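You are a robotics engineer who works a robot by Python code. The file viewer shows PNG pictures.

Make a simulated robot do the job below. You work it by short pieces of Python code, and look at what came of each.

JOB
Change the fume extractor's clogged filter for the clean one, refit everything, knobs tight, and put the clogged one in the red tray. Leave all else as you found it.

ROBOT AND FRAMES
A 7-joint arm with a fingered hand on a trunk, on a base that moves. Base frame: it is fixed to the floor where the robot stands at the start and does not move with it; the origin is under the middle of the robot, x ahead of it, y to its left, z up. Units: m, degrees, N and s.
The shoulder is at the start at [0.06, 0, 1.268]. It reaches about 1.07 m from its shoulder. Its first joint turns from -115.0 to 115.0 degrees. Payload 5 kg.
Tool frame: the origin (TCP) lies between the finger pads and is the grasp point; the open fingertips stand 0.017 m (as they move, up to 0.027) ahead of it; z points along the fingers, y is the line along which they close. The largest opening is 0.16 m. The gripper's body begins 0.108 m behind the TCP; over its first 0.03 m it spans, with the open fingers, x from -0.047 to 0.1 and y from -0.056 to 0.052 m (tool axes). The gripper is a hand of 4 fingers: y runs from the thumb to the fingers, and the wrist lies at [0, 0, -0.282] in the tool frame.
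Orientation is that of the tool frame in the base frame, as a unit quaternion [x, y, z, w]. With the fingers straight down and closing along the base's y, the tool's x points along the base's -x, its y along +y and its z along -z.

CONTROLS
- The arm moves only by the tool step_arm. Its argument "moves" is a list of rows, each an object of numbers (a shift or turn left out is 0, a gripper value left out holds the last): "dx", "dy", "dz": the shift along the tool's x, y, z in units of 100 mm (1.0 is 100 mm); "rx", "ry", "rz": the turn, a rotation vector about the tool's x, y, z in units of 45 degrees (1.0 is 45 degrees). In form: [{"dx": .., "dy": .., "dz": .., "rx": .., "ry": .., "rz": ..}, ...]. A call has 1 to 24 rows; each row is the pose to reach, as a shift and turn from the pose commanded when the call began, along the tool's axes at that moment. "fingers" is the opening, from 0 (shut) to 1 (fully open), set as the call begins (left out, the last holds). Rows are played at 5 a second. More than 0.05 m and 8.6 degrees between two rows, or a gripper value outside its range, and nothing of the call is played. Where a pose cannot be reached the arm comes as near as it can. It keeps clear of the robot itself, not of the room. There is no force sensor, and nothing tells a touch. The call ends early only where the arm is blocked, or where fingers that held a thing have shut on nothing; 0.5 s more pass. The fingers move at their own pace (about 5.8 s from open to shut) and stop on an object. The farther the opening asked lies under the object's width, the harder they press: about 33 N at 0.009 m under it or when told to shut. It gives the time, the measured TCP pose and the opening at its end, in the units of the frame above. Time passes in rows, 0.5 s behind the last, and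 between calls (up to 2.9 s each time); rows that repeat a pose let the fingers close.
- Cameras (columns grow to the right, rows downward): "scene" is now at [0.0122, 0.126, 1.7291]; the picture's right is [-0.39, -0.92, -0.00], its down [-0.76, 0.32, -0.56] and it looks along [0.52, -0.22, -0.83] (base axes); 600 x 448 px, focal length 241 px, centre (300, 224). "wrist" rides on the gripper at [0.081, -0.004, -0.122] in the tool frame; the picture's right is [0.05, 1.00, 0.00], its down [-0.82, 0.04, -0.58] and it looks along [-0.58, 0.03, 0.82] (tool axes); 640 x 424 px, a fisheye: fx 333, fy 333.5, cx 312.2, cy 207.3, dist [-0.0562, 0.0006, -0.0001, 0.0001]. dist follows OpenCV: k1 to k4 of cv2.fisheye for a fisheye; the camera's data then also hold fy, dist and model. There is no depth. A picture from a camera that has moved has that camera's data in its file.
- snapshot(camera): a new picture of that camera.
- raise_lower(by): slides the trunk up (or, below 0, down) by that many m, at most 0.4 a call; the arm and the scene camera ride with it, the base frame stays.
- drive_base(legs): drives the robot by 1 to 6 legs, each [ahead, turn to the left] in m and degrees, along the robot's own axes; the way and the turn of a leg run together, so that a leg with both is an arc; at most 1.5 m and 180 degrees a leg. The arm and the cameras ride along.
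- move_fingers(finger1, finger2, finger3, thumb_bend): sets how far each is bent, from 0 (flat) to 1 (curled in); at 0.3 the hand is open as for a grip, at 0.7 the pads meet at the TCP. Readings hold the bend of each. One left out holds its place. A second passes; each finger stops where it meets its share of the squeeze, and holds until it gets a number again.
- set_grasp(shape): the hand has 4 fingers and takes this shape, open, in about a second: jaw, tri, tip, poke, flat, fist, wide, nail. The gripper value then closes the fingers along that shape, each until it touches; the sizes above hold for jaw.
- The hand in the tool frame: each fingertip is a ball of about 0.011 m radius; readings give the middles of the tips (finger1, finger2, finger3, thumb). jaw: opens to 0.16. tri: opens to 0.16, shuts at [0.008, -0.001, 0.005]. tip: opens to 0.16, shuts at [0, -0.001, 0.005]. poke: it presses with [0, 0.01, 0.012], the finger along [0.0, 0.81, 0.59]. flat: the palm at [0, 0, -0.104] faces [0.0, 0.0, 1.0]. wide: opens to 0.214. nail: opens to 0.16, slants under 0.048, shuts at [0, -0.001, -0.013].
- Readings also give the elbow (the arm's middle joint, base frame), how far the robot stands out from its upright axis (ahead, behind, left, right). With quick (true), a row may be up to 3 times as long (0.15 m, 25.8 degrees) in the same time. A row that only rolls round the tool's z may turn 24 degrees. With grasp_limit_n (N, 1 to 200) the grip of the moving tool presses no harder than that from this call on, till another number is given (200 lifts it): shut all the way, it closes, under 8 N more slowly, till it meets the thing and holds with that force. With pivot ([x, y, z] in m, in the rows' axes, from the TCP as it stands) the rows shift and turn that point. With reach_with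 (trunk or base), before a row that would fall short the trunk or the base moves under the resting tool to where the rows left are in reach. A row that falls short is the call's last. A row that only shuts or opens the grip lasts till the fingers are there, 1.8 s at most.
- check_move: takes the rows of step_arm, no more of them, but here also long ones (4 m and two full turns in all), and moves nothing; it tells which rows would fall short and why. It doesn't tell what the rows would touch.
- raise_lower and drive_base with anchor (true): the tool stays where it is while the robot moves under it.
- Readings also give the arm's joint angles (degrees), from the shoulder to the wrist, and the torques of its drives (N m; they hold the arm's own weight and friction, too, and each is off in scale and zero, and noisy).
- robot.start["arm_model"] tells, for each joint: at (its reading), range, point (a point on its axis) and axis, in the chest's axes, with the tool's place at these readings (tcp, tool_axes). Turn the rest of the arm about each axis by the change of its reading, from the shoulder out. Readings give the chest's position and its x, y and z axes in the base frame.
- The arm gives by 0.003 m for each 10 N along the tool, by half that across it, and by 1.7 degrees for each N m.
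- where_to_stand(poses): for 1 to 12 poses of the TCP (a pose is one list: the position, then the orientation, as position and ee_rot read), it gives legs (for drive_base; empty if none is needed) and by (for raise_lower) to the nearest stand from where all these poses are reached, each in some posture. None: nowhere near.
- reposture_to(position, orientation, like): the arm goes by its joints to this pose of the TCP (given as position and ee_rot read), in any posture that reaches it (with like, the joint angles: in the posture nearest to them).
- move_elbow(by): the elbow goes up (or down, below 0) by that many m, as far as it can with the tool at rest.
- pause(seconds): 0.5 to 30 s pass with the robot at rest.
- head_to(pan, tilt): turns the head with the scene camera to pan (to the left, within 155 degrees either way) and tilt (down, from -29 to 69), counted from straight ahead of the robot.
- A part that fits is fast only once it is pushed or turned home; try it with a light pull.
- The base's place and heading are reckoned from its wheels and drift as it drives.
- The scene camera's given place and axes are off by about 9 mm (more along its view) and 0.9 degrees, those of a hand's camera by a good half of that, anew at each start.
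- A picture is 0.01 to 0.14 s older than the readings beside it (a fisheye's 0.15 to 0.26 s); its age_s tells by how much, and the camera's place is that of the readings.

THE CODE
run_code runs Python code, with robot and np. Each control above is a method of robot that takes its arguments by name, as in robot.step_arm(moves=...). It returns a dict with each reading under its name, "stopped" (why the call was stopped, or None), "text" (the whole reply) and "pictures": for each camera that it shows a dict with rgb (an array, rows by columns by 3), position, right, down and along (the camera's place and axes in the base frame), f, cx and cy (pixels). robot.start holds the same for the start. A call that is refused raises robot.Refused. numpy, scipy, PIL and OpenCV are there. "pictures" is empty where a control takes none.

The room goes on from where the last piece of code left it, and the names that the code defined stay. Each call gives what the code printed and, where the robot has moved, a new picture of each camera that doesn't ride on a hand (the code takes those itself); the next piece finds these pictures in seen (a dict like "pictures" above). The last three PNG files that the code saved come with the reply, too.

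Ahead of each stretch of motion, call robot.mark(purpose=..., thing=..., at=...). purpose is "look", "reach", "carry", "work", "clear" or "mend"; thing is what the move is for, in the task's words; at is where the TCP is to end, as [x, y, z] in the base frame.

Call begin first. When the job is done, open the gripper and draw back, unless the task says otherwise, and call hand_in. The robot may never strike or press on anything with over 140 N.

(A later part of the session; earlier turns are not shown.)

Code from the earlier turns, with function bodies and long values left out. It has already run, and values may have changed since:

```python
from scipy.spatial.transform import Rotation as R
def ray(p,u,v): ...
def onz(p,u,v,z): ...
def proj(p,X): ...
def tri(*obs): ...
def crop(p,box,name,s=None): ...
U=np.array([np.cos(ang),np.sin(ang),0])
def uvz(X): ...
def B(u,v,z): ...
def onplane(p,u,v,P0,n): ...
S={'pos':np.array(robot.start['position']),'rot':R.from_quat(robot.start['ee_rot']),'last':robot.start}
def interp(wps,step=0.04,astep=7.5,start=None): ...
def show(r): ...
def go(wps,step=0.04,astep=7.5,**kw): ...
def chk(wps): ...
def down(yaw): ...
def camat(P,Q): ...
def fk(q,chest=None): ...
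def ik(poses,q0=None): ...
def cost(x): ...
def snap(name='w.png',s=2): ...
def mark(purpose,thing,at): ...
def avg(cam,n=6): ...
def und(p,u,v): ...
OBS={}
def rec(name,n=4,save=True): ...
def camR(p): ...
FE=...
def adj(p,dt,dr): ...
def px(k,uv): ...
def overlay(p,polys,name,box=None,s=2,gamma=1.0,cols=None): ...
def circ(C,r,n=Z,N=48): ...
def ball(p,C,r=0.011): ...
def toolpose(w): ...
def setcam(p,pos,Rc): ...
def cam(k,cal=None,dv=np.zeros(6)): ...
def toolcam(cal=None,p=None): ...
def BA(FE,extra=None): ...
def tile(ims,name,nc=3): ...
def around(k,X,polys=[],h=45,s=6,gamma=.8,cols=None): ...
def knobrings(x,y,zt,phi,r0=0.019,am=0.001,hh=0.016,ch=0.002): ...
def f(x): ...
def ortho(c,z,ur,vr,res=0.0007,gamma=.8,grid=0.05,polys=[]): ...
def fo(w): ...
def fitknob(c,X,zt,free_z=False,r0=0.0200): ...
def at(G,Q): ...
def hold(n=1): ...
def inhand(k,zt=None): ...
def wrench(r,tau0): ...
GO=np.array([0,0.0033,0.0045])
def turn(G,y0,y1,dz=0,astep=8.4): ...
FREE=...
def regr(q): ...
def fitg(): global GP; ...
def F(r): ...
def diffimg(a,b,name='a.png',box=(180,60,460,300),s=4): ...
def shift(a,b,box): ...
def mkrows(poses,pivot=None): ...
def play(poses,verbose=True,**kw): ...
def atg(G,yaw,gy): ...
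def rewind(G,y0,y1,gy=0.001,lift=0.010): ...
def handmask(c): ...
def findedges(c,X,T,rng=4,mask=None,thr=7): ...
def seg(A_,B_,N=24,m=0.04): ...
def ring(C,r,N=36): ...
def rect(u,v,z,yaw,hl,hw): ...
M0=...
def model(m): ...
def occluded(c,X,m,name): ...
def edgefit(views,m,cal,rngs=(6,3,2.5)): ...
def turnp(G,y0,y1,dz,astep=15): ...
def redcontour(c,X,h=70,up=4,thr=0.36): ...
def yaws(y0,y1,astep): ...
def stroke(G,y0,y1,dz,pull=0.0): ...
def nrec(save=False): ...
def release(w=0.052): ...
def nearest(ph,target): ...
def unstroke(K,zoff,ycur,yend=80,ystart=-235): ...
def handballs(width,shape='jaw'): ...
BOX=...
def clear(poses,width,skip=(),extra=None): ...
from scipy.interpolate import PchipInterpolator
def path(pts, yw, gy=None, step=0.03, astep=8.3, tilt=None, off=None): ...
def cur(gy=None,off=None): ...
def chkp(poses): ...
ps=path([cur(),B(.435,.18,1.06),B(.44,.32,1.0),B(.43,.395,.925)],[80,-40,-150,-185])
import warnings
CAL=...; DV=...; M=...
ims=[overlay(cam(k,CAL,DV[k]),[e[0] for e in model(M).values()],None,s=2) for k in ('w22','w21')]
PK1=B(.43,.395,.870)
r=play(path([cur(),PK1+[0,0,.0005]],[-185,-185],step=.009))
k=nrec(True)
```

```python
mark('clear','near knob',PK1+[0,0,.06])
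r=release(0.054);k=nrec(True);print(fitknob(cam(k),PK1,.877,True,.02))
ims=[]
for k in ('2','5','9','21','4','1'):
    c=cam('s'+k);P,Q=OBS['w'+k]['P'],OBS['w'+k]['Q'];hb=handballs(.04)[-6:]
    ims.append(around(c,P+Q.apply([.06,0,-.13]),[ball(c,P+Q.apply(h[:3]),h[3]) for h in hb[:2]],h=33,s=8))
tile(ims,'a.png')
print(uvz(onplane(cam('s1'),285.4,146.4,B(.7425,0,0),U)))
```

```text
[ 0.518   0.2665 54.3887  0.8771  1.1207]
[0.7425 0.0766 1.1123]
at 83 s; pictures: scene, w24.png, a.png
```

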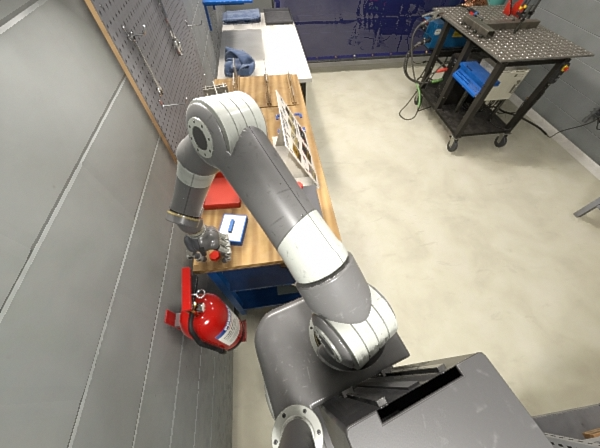

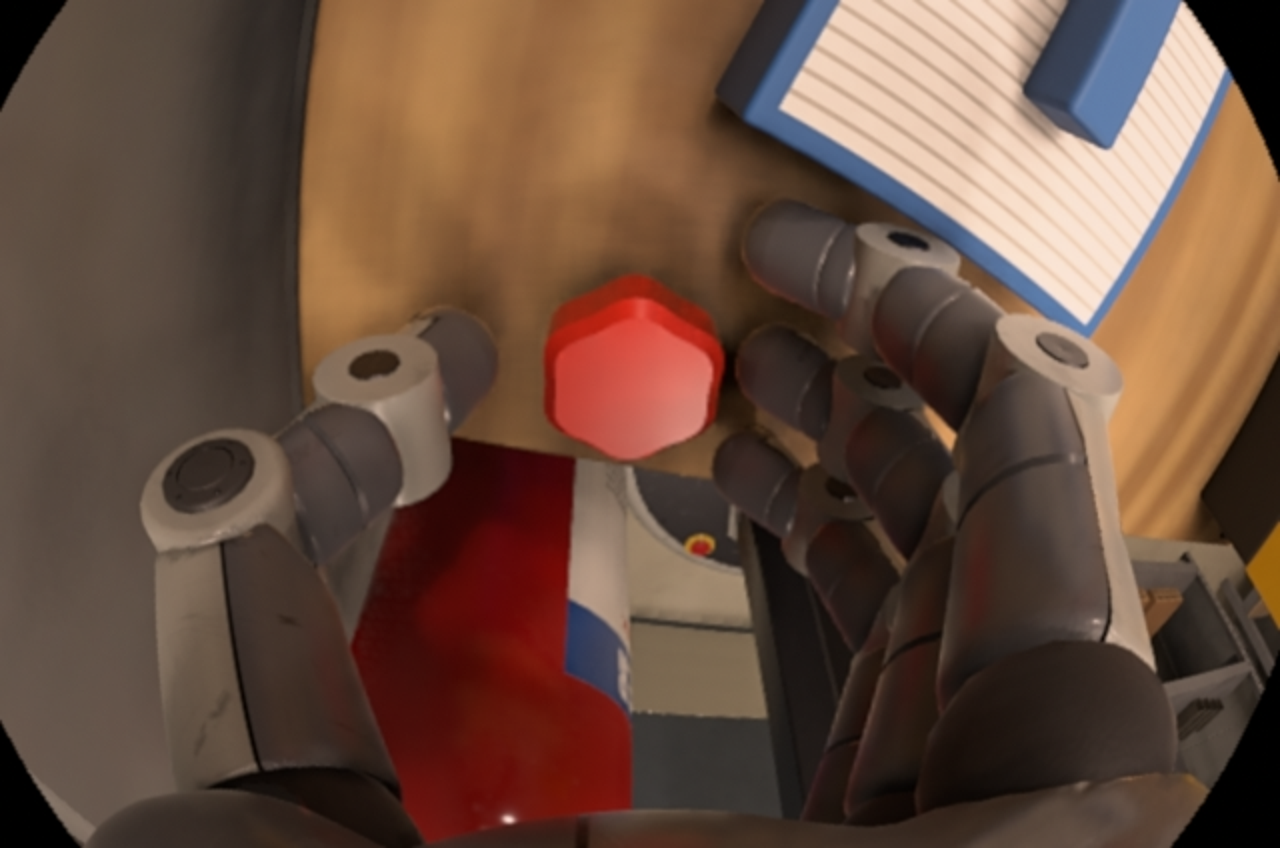

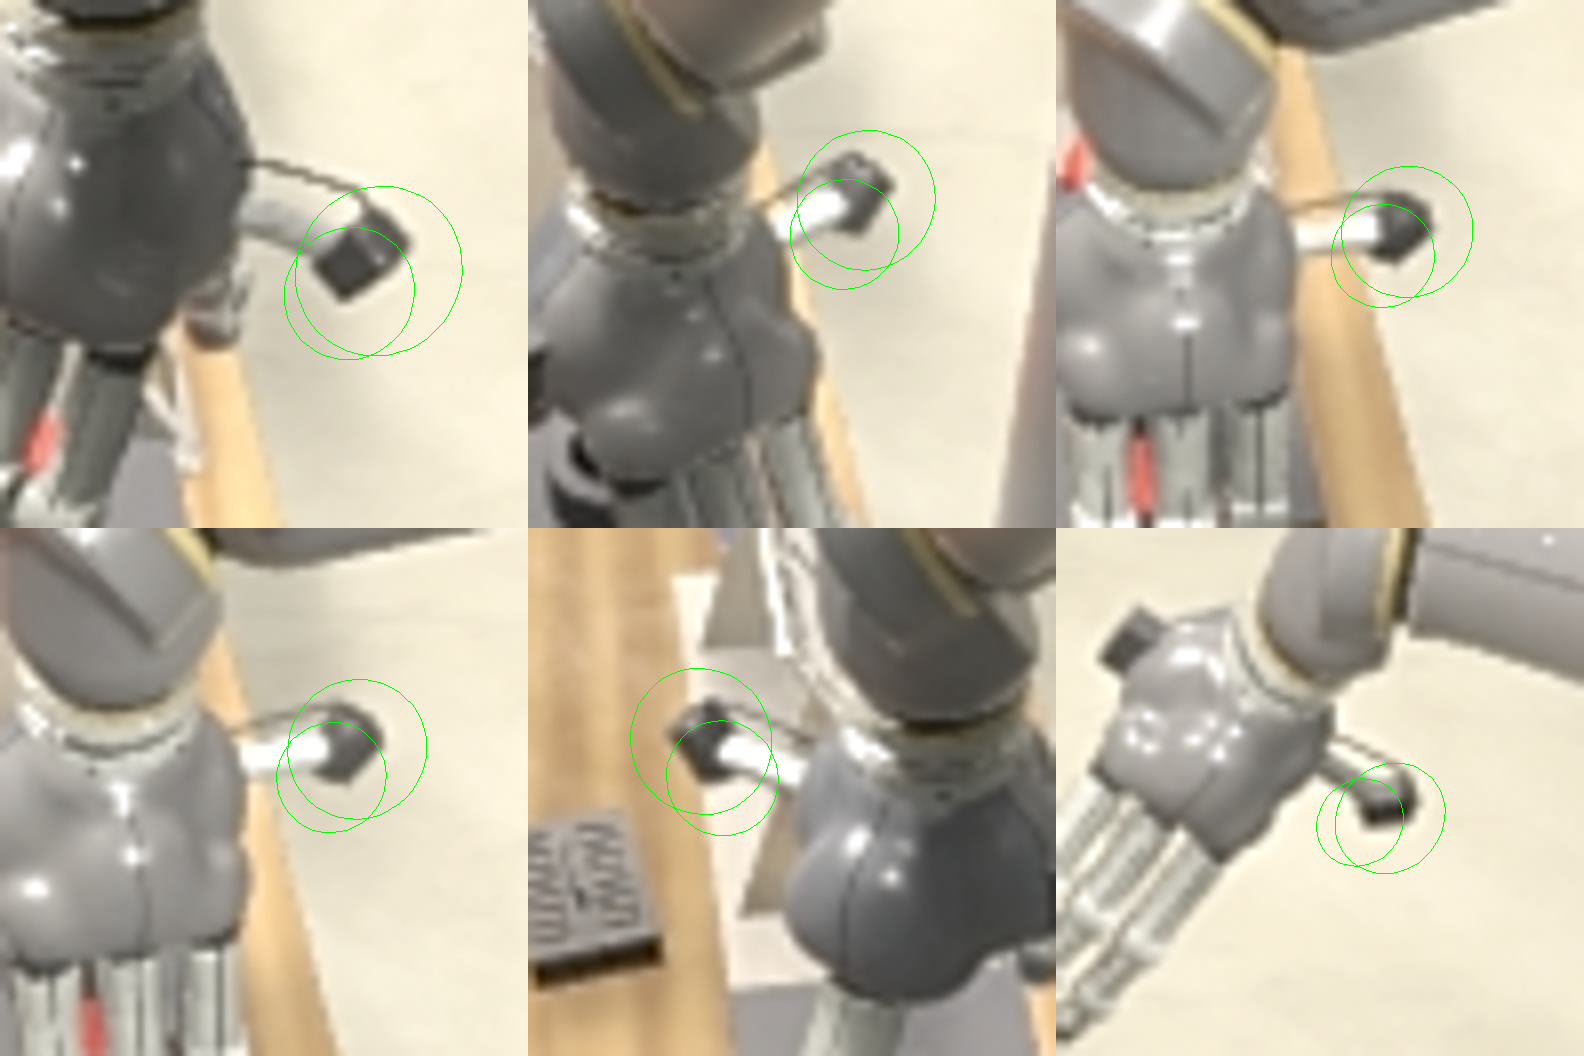

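```python
K2=np.array([0.6084,-0.1220,1.0135]);c0=cur(.002)
ps=path([c0,c0+[0,0,.04],B(.47,.30,1.02),B(.56,.14,1.075),K2+[0,0,.04]],[-185,-185,-195,-212,-225],gy=.002,step=.03)
print(len(ps),clear(ps,.054))
if chkp(ps):
    mark('reach','far knob',K2+[0,0,.005]);r=play(ps);FREE.append((r['joint angles'],r['joint torques']));fitg();k=nrec(True);print(k,fitknob(cam(k),K2,1.021),fitknob(cam(k),K2,1.021,True,.02))
    for kk in ('w2','w3','w5','w21'): print(fitknob(cam(kk,CAL,DV[kk]),K2,1.021))
```

```text
20 {'housing': 0.048, 'port': 0.022, 'clean': 0.006, 'wall': 0.031, 'lever': 0.044}
every row is in reach
t 87.0 stopped None pos [ 0.6092 -0.1206  1.0574] uvz [0.6194 0.0444 1.0574] err mm [-0.6 -0.  -0.6] rot err [ 0.    0.   -0.23] open 0.0542
  q [24.4, 33.8, 15.6, 98.8, -26.8, 57.2, 115.9] tau [-0.42, -26.05, 2.91, -10.52, 0.01, 0.13, 0.05] bend [0.57, 0.57, 0.57, 0.57]
grav res [0.3756 0.3946 0.1872 0.1448 0.044  0.069  0.0353]
w25 [ 0.6105 -0.1222 14.6367  0.0201  0.4709] [ 0.6107 -0.1224 14.6333  1.0216  0.4682]
[ 0.6093 -0.1217 15.9485  0.0199  0.3234]
[ 0.6096 -0.1219 12.7688  0.0195  0.3225]
[ 0.6098 -0.1223 16.1327  0.0197  0.4205]
[ 0.6102 -0.1208 15.7309  0.0199  0.6627]
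at 87 s; pictures: scene, w25.png
```

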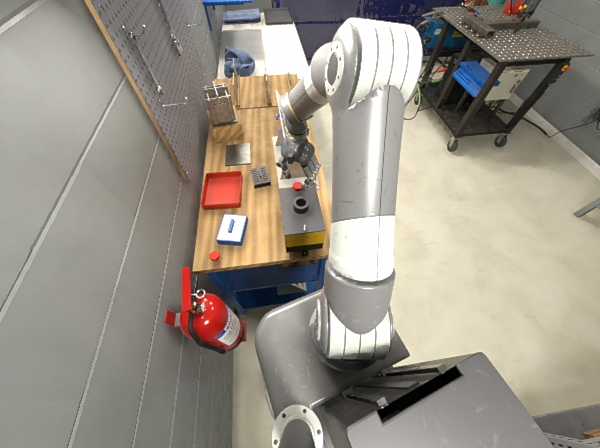

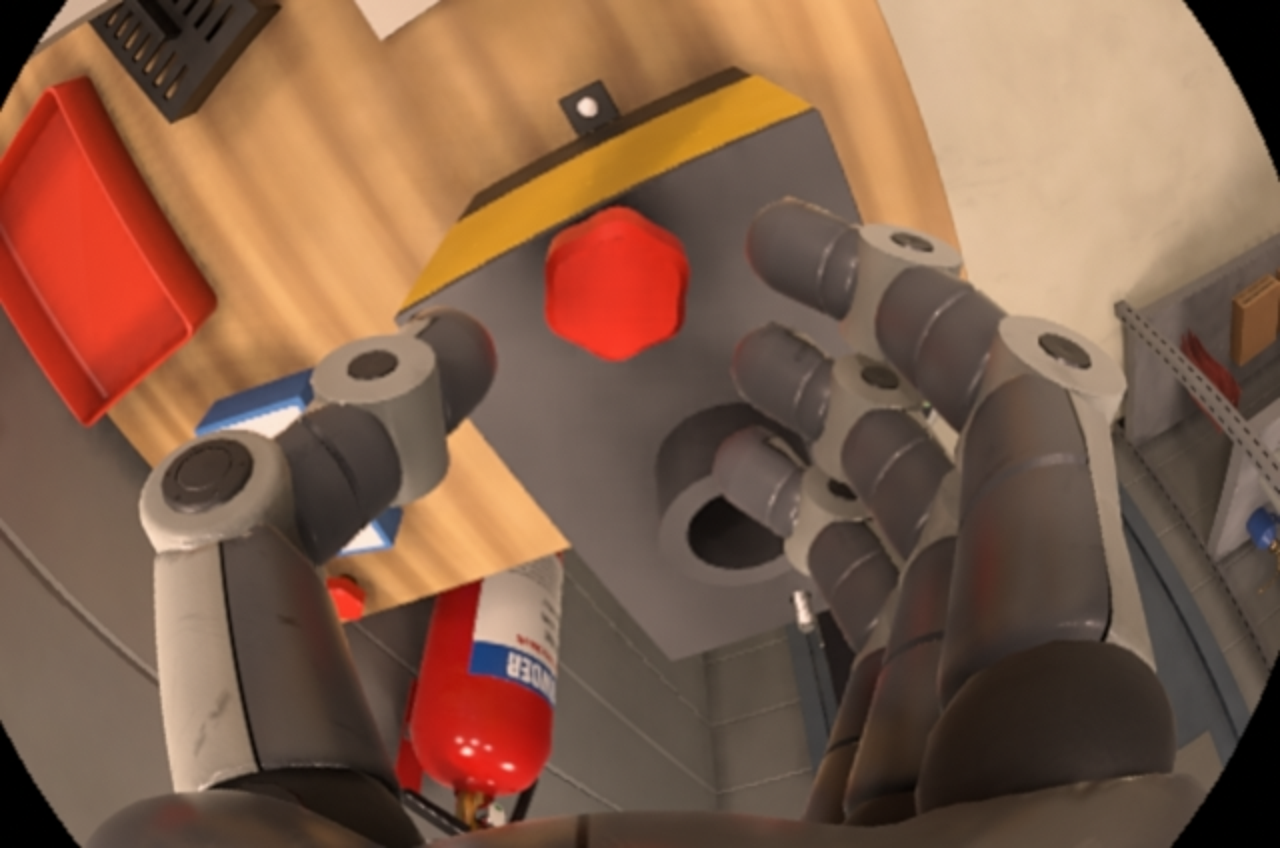

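```python
K2=np.array([0.6099,-0.1220,1.0135])
r=play(path([cur(.002),K2+[0,0,-.0005]],[-225,-225.3],gy=.002,step=.012));k=nrec();print(fitknob(cam(k),K2,1.021,True,.02))
r=play(hold(1),fingers=fo(0.026));F(r);print(r["joints allow a turn about the tool's z of"])
for ye in (75,65,55): chkp(turn(K2,-225.3,ye,0,15))
```

```text
t 88.6 stopped None pos [ 0.6111 -0.1203  1.0162] uvz [0.6212 0.0452 1.0162] err mm [-0.2  0.3 -1.3] rot err [-0.11  0.04 -0.02] open 0.0542
  q [23.2, 37.6, 14.2, 99.2, -26.2, 52.1, 118.5] tau [0.38, -27.2, 3.06, -9.82, 0.1, 0.07, 0.08] bend [0.57, 0.57, 0.57, 0.57]
[ 0.6098 -0.1217 15.1476  1.0203  0.3594]
t 89.9 stopped None pos [ 0.6141 -0.1189  1.0167] uvz [0.6237 0.0474 1.0167] err mm [ 2.8  1.7 -0.8] rot err [-0.32  0.13 -0.02] open 0.0303
  q [22.8, 37.8, 14.1, 98.9, -26.4, 52.4, 118.8] tau [2.05, -26.7, -0.24, -8.22, -0.62, 1.44, 0.04] bend [0.71, 0.59, 0.71, 0.62]
  ext F base [ 5.9  3.2 -1.7] tool [ 1.9 -6.5  1.7] Mz 0.06
[160.0, -310.0]
every row is in reach
every row is in reach
every row is in reach
at 90 s; pictures: scene
```

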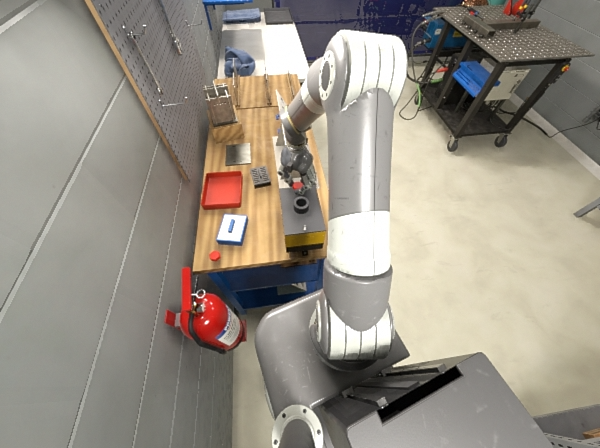

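```python
mark('work','far knob',K2+[0,0,.010])
G=K2+[0,0,-.001]
r=play([at(G,-223.5),at(G,-221.5)]);F(r);ka=nrec();print(fitknob(cam(ka),K2,1.021,True,.02))
r=stroke(G,-221.5,75,0.0015);F(r);k=nrec(True)
```

```text
t 90.8 stopped None pos [ 0.6129 -0.1202  1.0183] uvz [0.6229 0.0458 1.0183] err mm [ 0.8 -0.7  1.3] rot err [-0.47  0.06  0.08] open 0.0303
  q [23.2, 37.8, 14.7, 98.9, -27.1, 52.5, 115.7] tau [1.82, -25.85, 2.21, -8.39, -0.11, 0.59, -0.06] bend [0.67, 0.6, 0.67, 0.63]
  ext F base [2.5 1.  1.5] tool [ 1.2 -2.4 -1.5] Mz -0.03
[ 0.6101 -0.122  16.1756  1.0215  0.4429]
t 95.8 stopped None pos [ 0.613  -0.1233  1.0189] uvz [0.6238 0.0428 1.0189] err mm [-0.1 -0.4  0.4] rot err [-0.07  0.09 -0.05] open 0.03
  q [53.5, 54.2, 58.9, 98.9, -73.1, 70.3, -159.4] tau [-0.68, -25.14, 12.4, -7.22, 0.28, -0.26, -0.02] bend [0.67, 0.6, 0.67, 0.63]
  ext F base [-1.3 -1.7 -0.1] tool [2.  0.8 0.1] Mz -0.01
at 96 s; pictures: scene, w28.png
```

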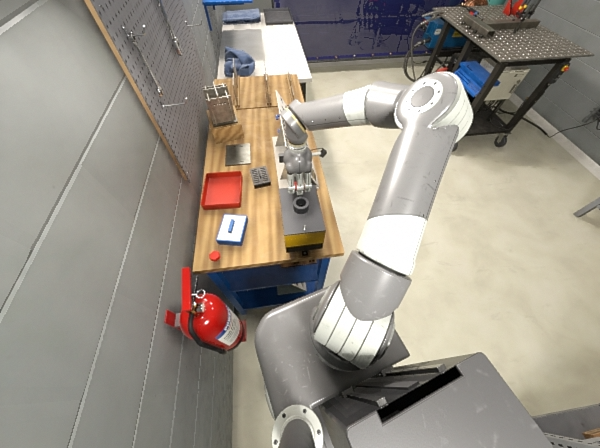

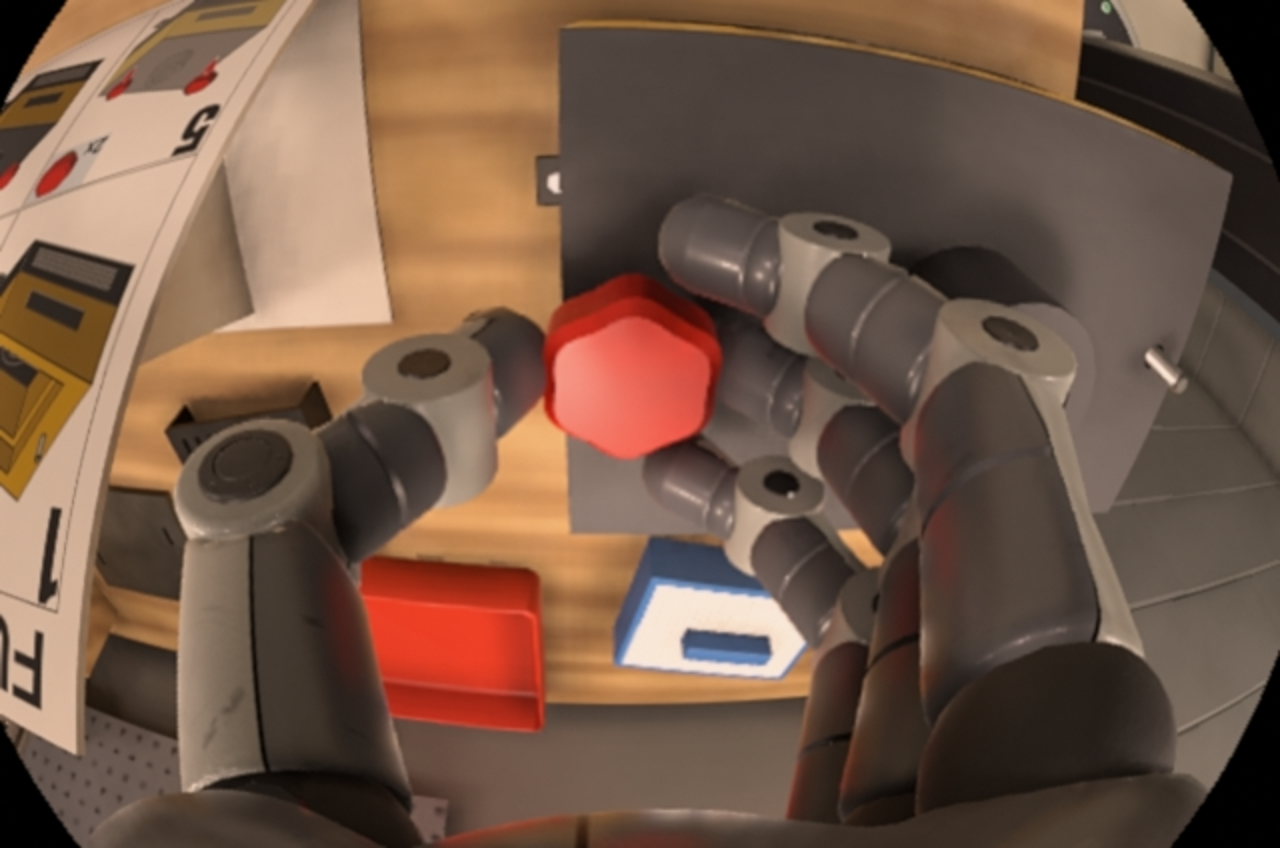

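```python
def unstroke(K,zoff,ycur,yend=75,ystart=-220,pull=0.003):
    G=K+[0,0,zoff]
    release();o=fitknob(cam(nrec()),K,G[2]+.0085,True,0.020);print('knob',o)
    y0=nearest(o[2],ystart);assert -241<y0<-205,y0
    r=play(rewind(G,ycur,y0,gy=0.002,lift=.013),verbose=False);FREE.append((r['joint angles'],r['joint torques']));fitg()
    r=play(hold(1),fingers=fo(0.026),verbose=False);assert 0.026<r['opening']<0.036
    r=stroke(G-[0,0,.0005],y0,yend,0.0013,pull);Wr=F(r);print(y0,nrec(True));return Wr
unstroke(K2,0.0008,75,pull=0)
Wr=unstroke(K2,0.002,75,pull=.0035)
```

```text
knob [ 0.6098 -0.121  13.7155  1.0217  0.4022]
grav res [0.3633 0.372  0.1942 0.1379 0.0426 0.067  0.0338]
t 107.5 stopped None pos [ 0.6132 -0.1231  1.0191] uvz [0.6239 0.0431 1.0191] err mm [ 0.1 -0.2 -0.5] rot err [-0.07  0.09  0.11] open 0.029
  q [53.7, 54.4, 59.3, 98.7, -73.2, 70.8, -159.5] tau [0.43, -24.52, 10.35, -8.2, -0.06, 0.25, -0.01] bend [0.66, 0.59, 0.66, 0.63]
  ext F base [-0.3  1.   0.7] tool [-0.9  0.5 -0.7] Mz 0.02
-226.28448773840424 w30
knob [ 0.6097 -0.1205 13.5441  1.0218  0.432 ]
grav res [0.3626 0.4432 0.2179 0.142  0.0418 0.0665 0.033 ]
t 118.9 stopped None pos [ 0.6136 -0.1228  1.0221] uvz [0.6243 0.0435 1.0221] err mm [ 0.5  0.1 -2.2] rot err [-0.23  0.11  0.11] open 0.0284
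  q [53.7, 53.9, 59.2, 98.7, -72.7, 70.8, -159.8] tau [-0.4, -27.97, 14.01, -9.36, 0.06, -0.19, -0.01] bend [0.66, 0.59, 0.65, 0.63]
  ext F base [-1.4 -0.8 -7.2] tool [1.1 1.1 7.2] Mz -0.0
-226.4559359129673 w32
at 119 s; pictures: scene, w30.png, w32.png
```

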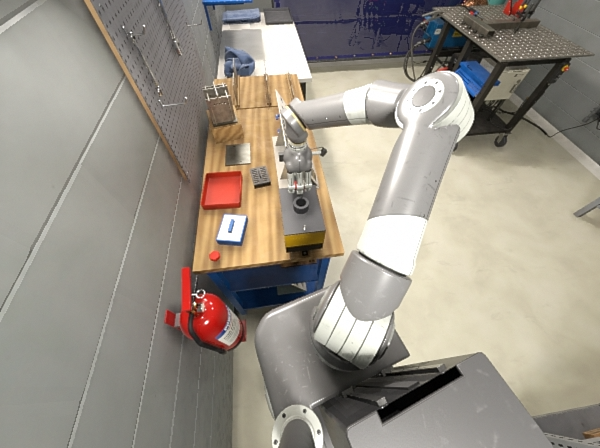

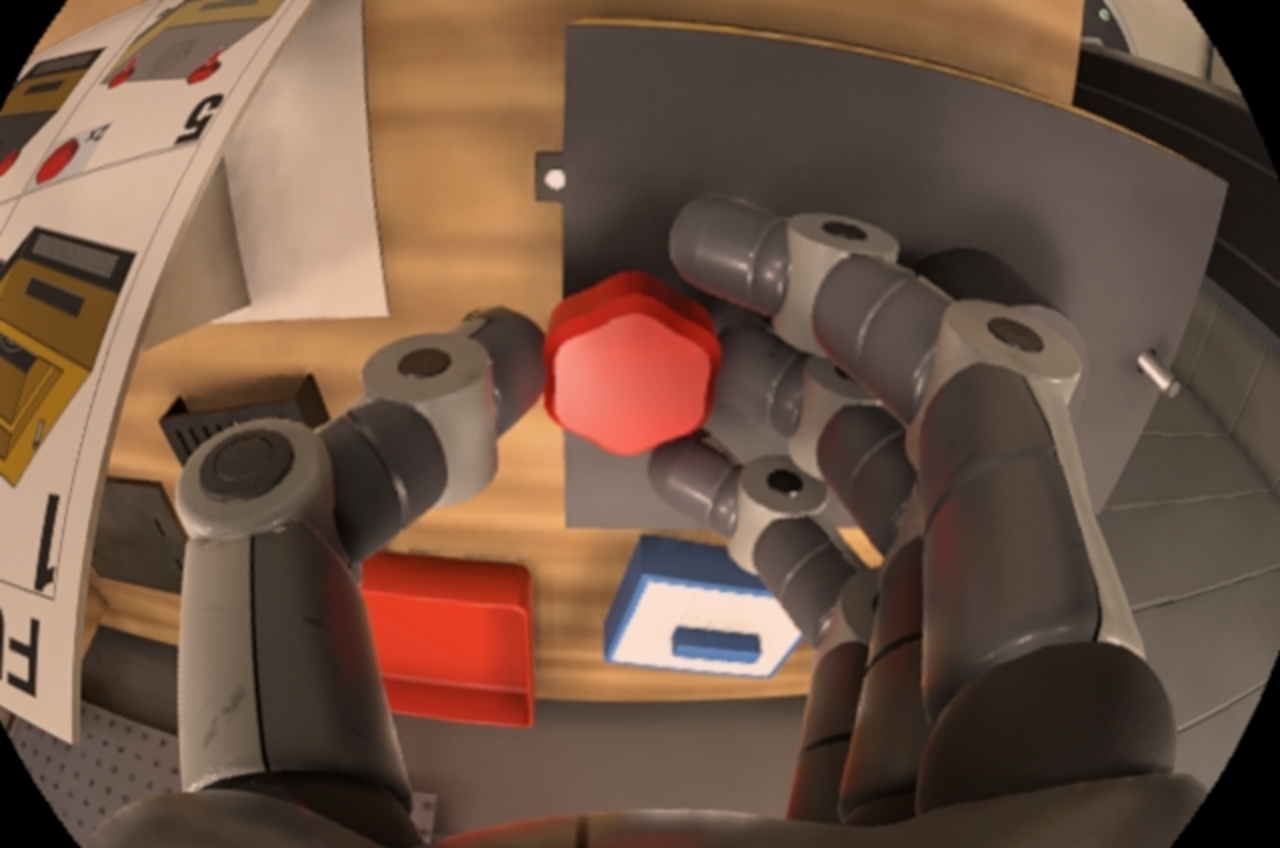

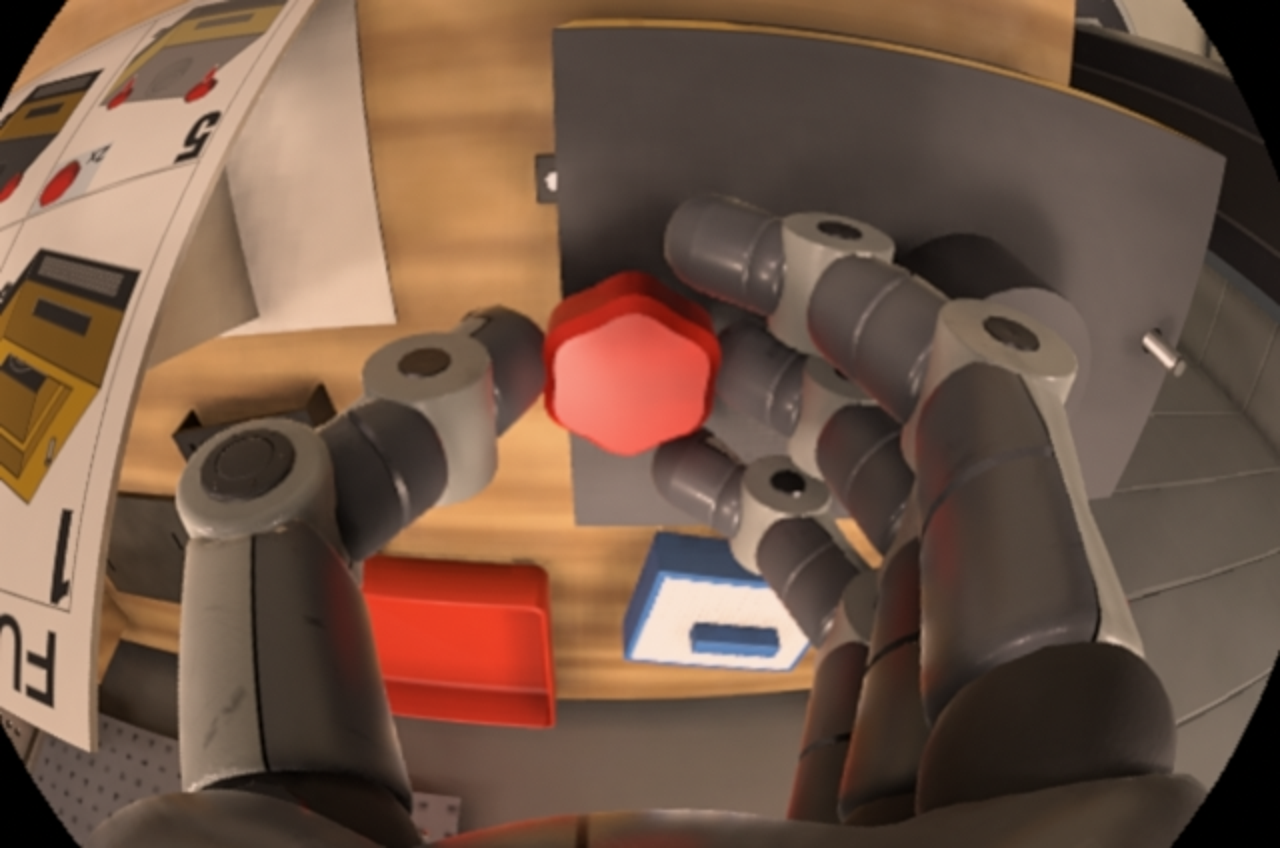

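```python
Wr=unstroke(K2,0.003,75,yend=-10,pull=.0035)
```

```text
knob [ 0.6101 -0.1206 14.1296  1.0223  0.3353]
grav res [0.3481 0.4422 0.2123 0.1636 0.0452 0.0609 0.0324]
t 129.0 stopped None pos [ 0.6094 -0.1259  1.0254] uvz [0.621  0.0394 1.0254] err mm [ 0.1 -0.7  0.1] rot err [ 0.1  -0.12 -0.02] open 0.0277
  q [50.8, 49.1, 52.9, 99.5, -64.6, 65.7, -77.1] tau [0.61, -24.95, 9.12, -9.53, -0.22, 0.12, 0.03] bend [0.66, 0.59, 0.66, 0.63]
  ext F base [-0.8  1.6 -0.4] tool [1.1 1.4 0.4] Mz 0.05
-225.87043329805 w34
at 129 s; pictures: scene, w34.png
```

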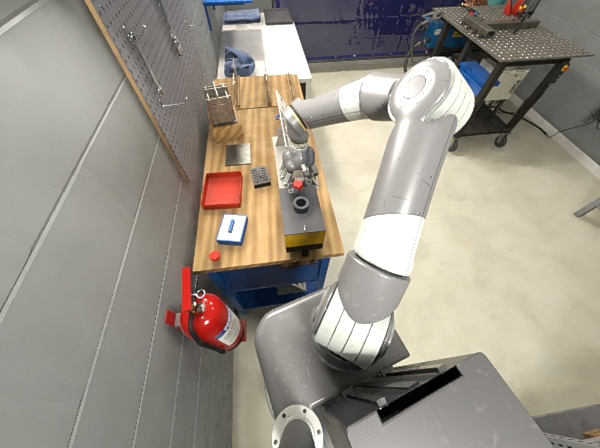

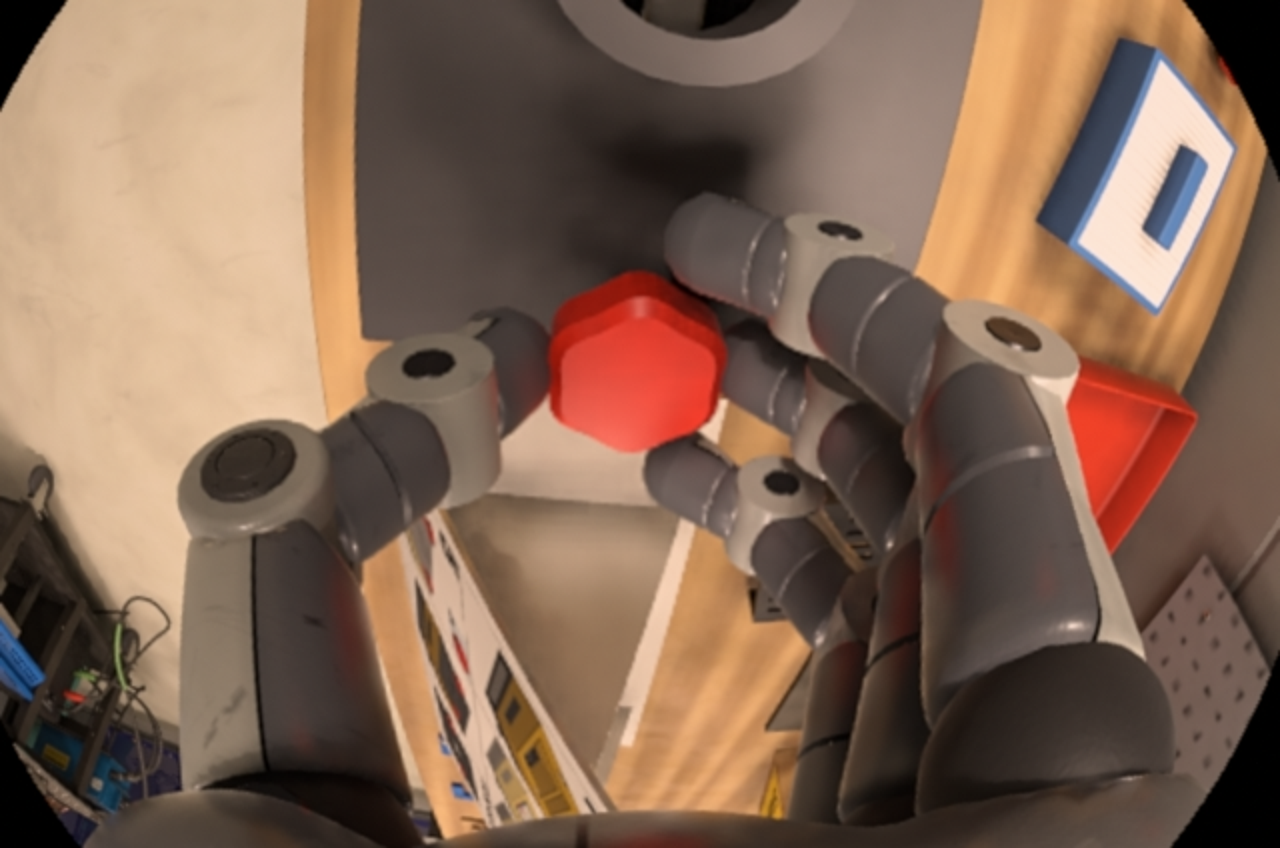

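```python
PK1=np.array([0.518,0.2665,.870]);BOX['knob1']=(*uvz(PK1)[:2],.863,0,.018,.018,.014)
PK2=B(.422,.311,.870);mark('carry','far knob',PK2+[0,0,.005])
r=go([at(K2+[0,0,.014],-10)],step=0.0025);Wr=F(r)
if abs(Wr[2])<4:
    ps=interp([at(K2+[0,0,.028],-10)+(0.005,)])+path([K2+[0,0,.028],K2+[0,0.005,.05],B(.56,.16,1.06),B(.44,.295,.97),PK2+[0,0,.04]],[-10,-10,-12,-15,-15],step=.028)
    print(len(ps),clear(ps,.037),clear([at(PK2,-15)],.054))
    if chkp(ps):
        r=play(ps);F(r);FREE.append((r['joint angles'],r['joint torques']));fitg();k=nrec(True);print(k)
        r=play(path([cur(),PK2+[0,0,.001]],[-15,-15],step=.009));F(r);k=nrec(True)
```

```text
t 130.1 stopped None pos [ 0.6092 -0.1246  1.0318] uvz [0.6205 0.0406 1.0318] err mm [-0.1  0.6 -0.2] rot err [ 0.1  -0.12  0.1 ] open 0.0287
  q [50.9, 48.4, 53.2, 99.5, -64.1, 66.3, -77.5] tau [0.66, -24.67, 9.19, -9.37, -0.18, 0.14, 0.01] bend [0.65, 0.59, 0.65, 0.63]
  ext F base [-0.6  1.4 -0.4] tool [0.8 1.3 0.4] Mz 0.03
21 {'housing': 0.026, 'port': 0.025, 'clean': 0.024, 'lever': 0.057, 'knob1': 0.039} {'clean': 0.02, 'lever': 0.056, 'knob1': 0.007}
every row is in reach
t 134.8 stopped None pos [0.4876 0.186  0.9139] uvz [0.4212 0.3081 0.9139] err mm [-0.7  0.6 -0.6] rot err [-0.1   0.13  0.17] open 0.028
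  q [15.8, 52.1, 46.4, 117.5, -74.8, 46.5, -14.0] tau [0.57, -23.57, 9.53, -5.21, 0.16, 0.01, -0.05] bend [0.66, 0.6, 0.66, 0.63]
  ext F base [ 0.2  0.  -2.7] tool [-0.2  0.1  2.7] Mz -0.03
grav res [0.3539 0.4796 0.2485 0.1628 0.0457 0.059  0.0323]
w35
t 136.5 stopped None pos [0.4885 0.186  0.8758] uvz [0.4221 0.3083 0.8758] err mm [0.2 0.6 0.3] rot err [-0.1   0.13  0.06] open 0.0288
  q [12.8, 55.9, 42.2, 116.0, -78.2, 43.1, -10.0] tau [0.19, -23.34, 8.49, -4.42, -0.03, -0.06, -0.03] bend [0.65, 0.6, 0.65, 0.63]
  ext F base [-0.6 -0.2  1.7] tool [ 0.5 -0.3 -1.7] Mz -0.02
at 137 s; pictures: scene, w35.png, w36.png
```

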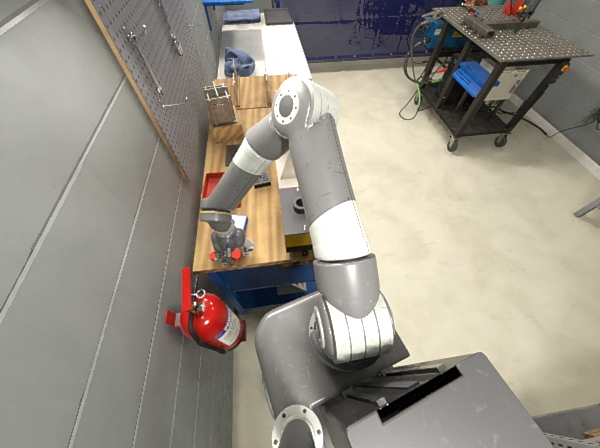

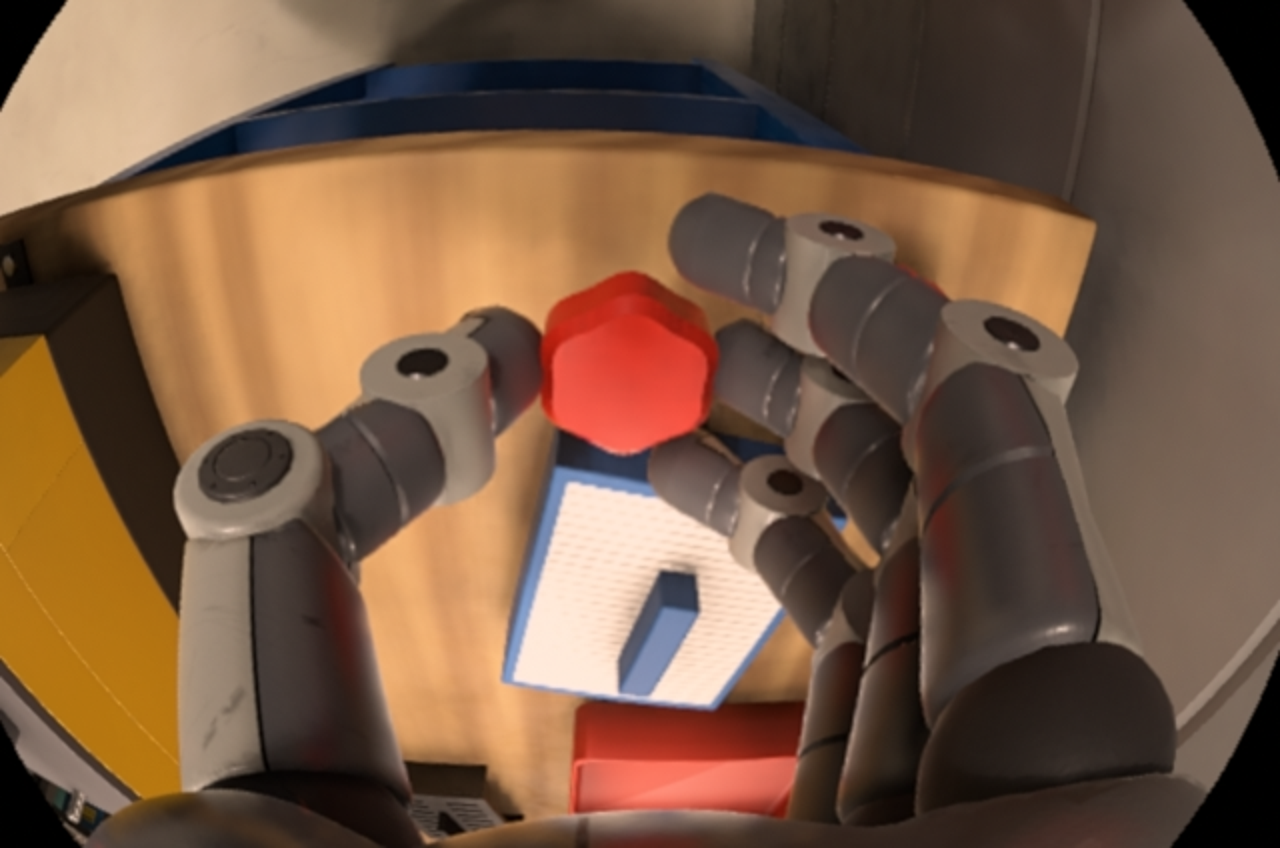

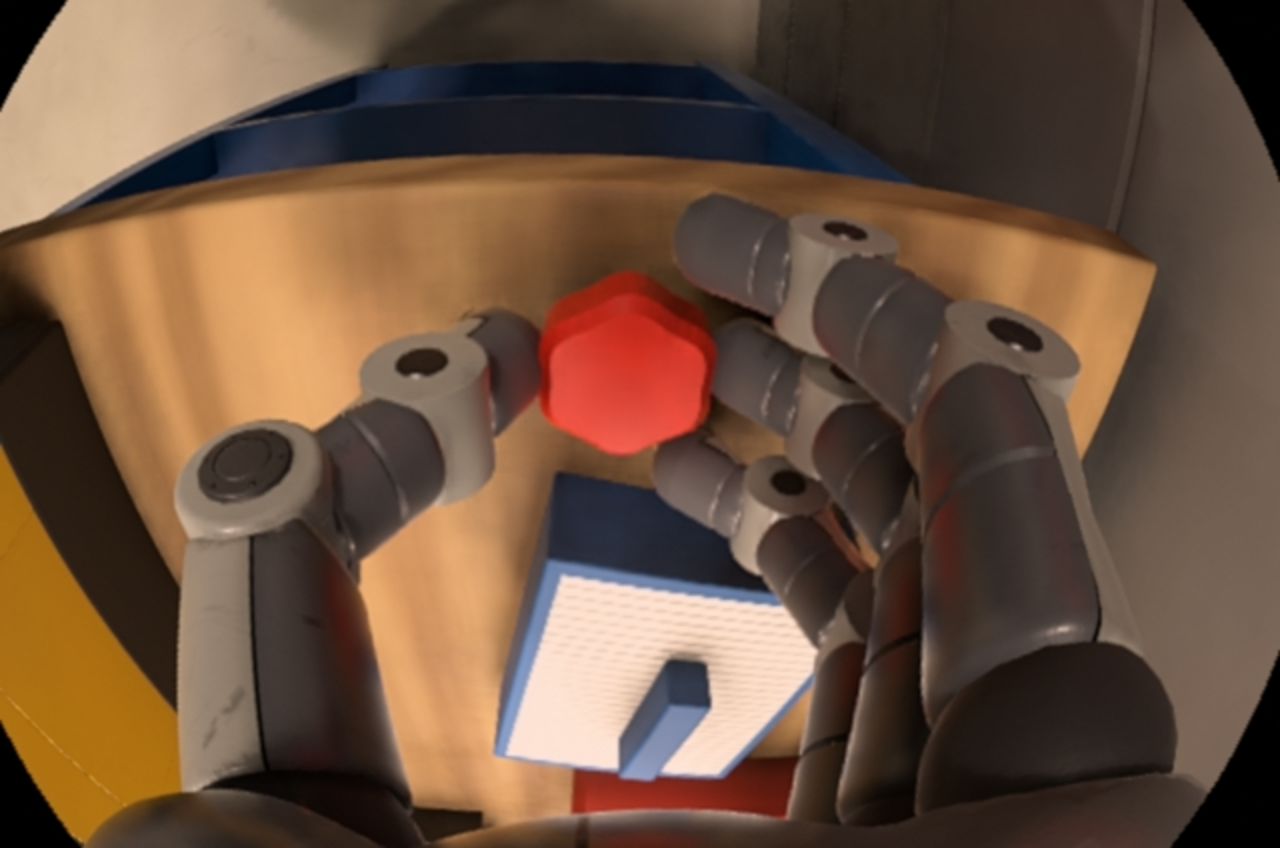

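```python
mark('clear','far knob',PK2+[0,0,.05])
r=release(0.053);k=nrec();o=fitknob(cam(k),PK2,.877,True,.02);print(k,o);PK2=np.array([o[0],o[1],.870]);PH2=o[2];BOX['knob2']=(*uvz(PK2)[:2],.863,0,.018,.018,.014)
LC=B(M['lu'],M['lv'],1.012);c0=cur(.002);YL=-105.1
r=play([atg(c0+[0,0,dz],-15,.002) for dz in (.005,.017,.035,.05)],verbose=False)
ps=path([cur(0),B(.44,.28,1.0),B(.49,.15,1.07),LC+[0,0,.05]],[-15,-35,-75,YL],gy=0,step=.028)
print(len(ps),clear(ps,.08))
if chkp(ps):
    mark('reach',"extractor's lid",LC+[0,0,.0045]);r=play(ps,fingers=fo(.08));FREE.append((r['joint angles'],r['joint torques']));fitg();k=nrec(True);print(k)
```

```text
w37 [ 0.4903  0.1887 44.0049  0.8776  0.474 ]
16 {'housing': 0.056, 'port': 0.029, 'clean': 0.038, 'lever': 0.058, 'knob1': 0.044, 'knob2': 0.047}
every row is in reach
t 142.7 stopped None pos [ 0.5195 -0.0976  1.065 ] uvz [0.5268 0.0429 1.065 ] err mm [ 0.1  0.  -1.5] rot err [0.09 0.07 0.01] open 0.0792
  q [51.8, 29.3, 47.5, 116.7, -44.1, 54.4, 13.7] tau [-0.2, -19.38, 5.77, -9.59, 0.07, 0.1, 0.06] bend [0.5, 0.5, 0.5, 0.5]
grav res [0.3472 0.4658 0.2445 0.1731 0.0447 0.0578 0.0344]
w38
at 143 s; pictures: scene, w38.png
```

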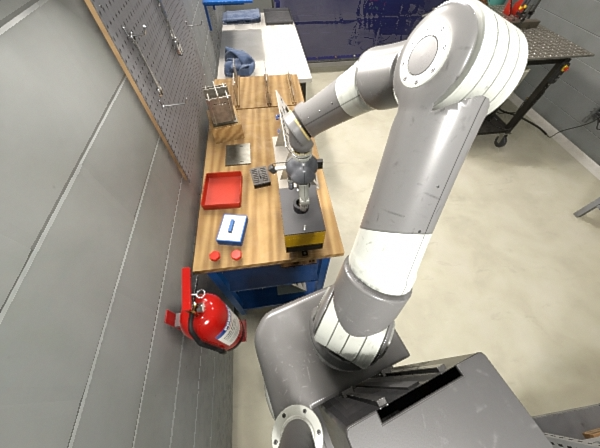

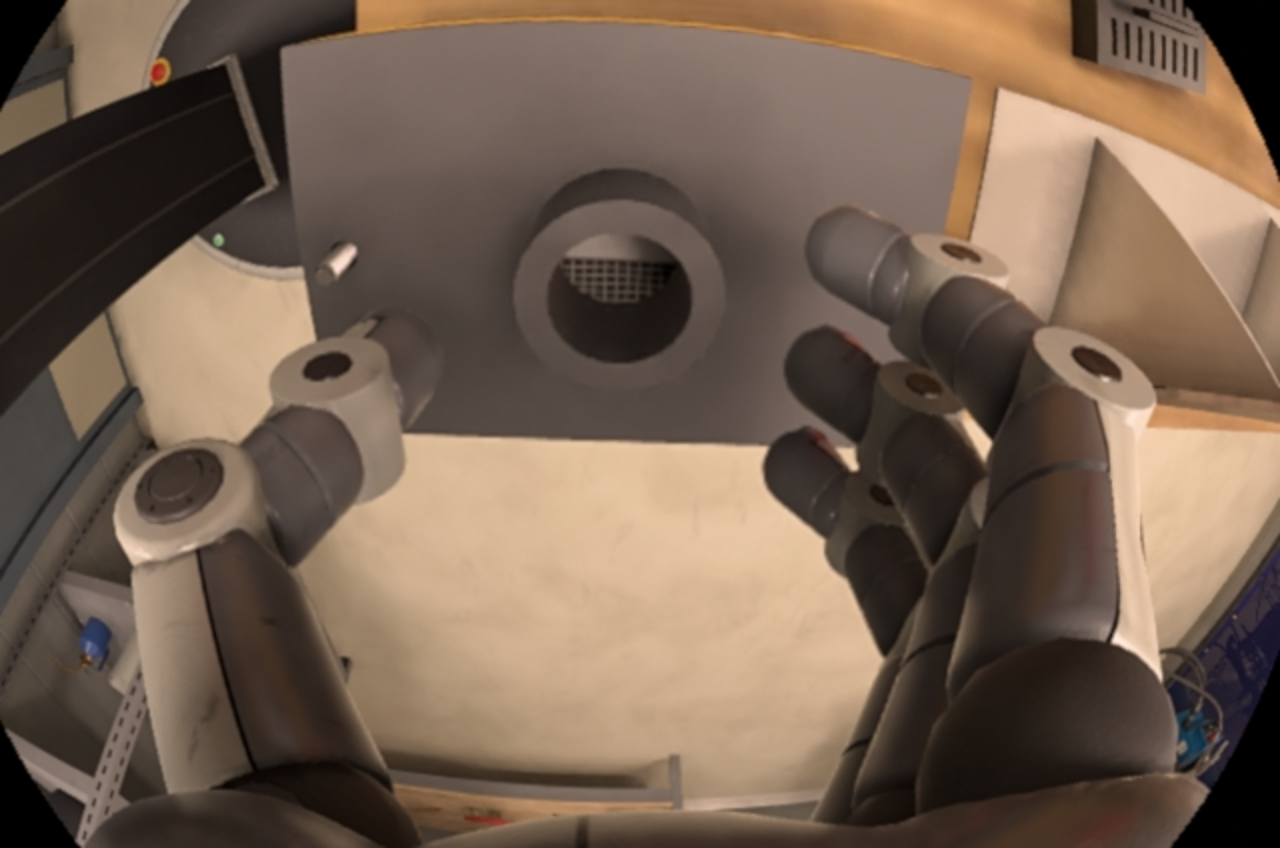

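```python
r=play(path([cur(.001),LC],[YL,YL],gy=.001,step=.014));FREE.append((r['joint angles'],r['joint torques']));k=nrec(True);print(k)
r=play(hold(1),fingers=fo(0.045));F(r);print(r['fingertips']);k=nrec(True);print(k)
```

```text
t 144.4 stopped None pos [ 0.5188 -0.0978  1.0148] uvz [0.5262 0.0426 1.0148] err mm [ 0.4 -0.4 -1.7] rot err [ 0.09  0.07 -0.15] open 0.0792
  q [47.6, 34.1, 42.4, 117.9, -47.6, 48.0, 19.8] tau [0.4, -21.34, 6.23, -8.2, 0.02, -0.01, -0.02] bend [0.5, 0.5, 0.5, 0.5]
w39
t 145.7 stopped None pos [ 0.5178 -0.0974  1.0154] uvz [0.5251 0.0427 1.0154] err mm [-0.6 -0.  -1.1] rot err [-0.07  0.09 -0.15] open 0.0467
  q [47.7, 33.9, 42.3, 118.3, -47.6, 47.4, 20.1] tau [-0.03, -21.4, 6.63, -10.07, -0.18, -0.49, -0.07] bend [0.62, 0.55, 0.63, 0.58]
  ext F base [-2.4  0.4 -1.5] tool [-0.2 -2.5  1.5] Mz -0.06
[[0.0302, 0.0262, 0.0053], [0.0001, 0.0406, 0.007], [-0.03, 0.025, 0.0047], [0.0004, -0.034, 0.0033]]
w40
at 146 s; pictures: scene, w39.png, w40.png
```

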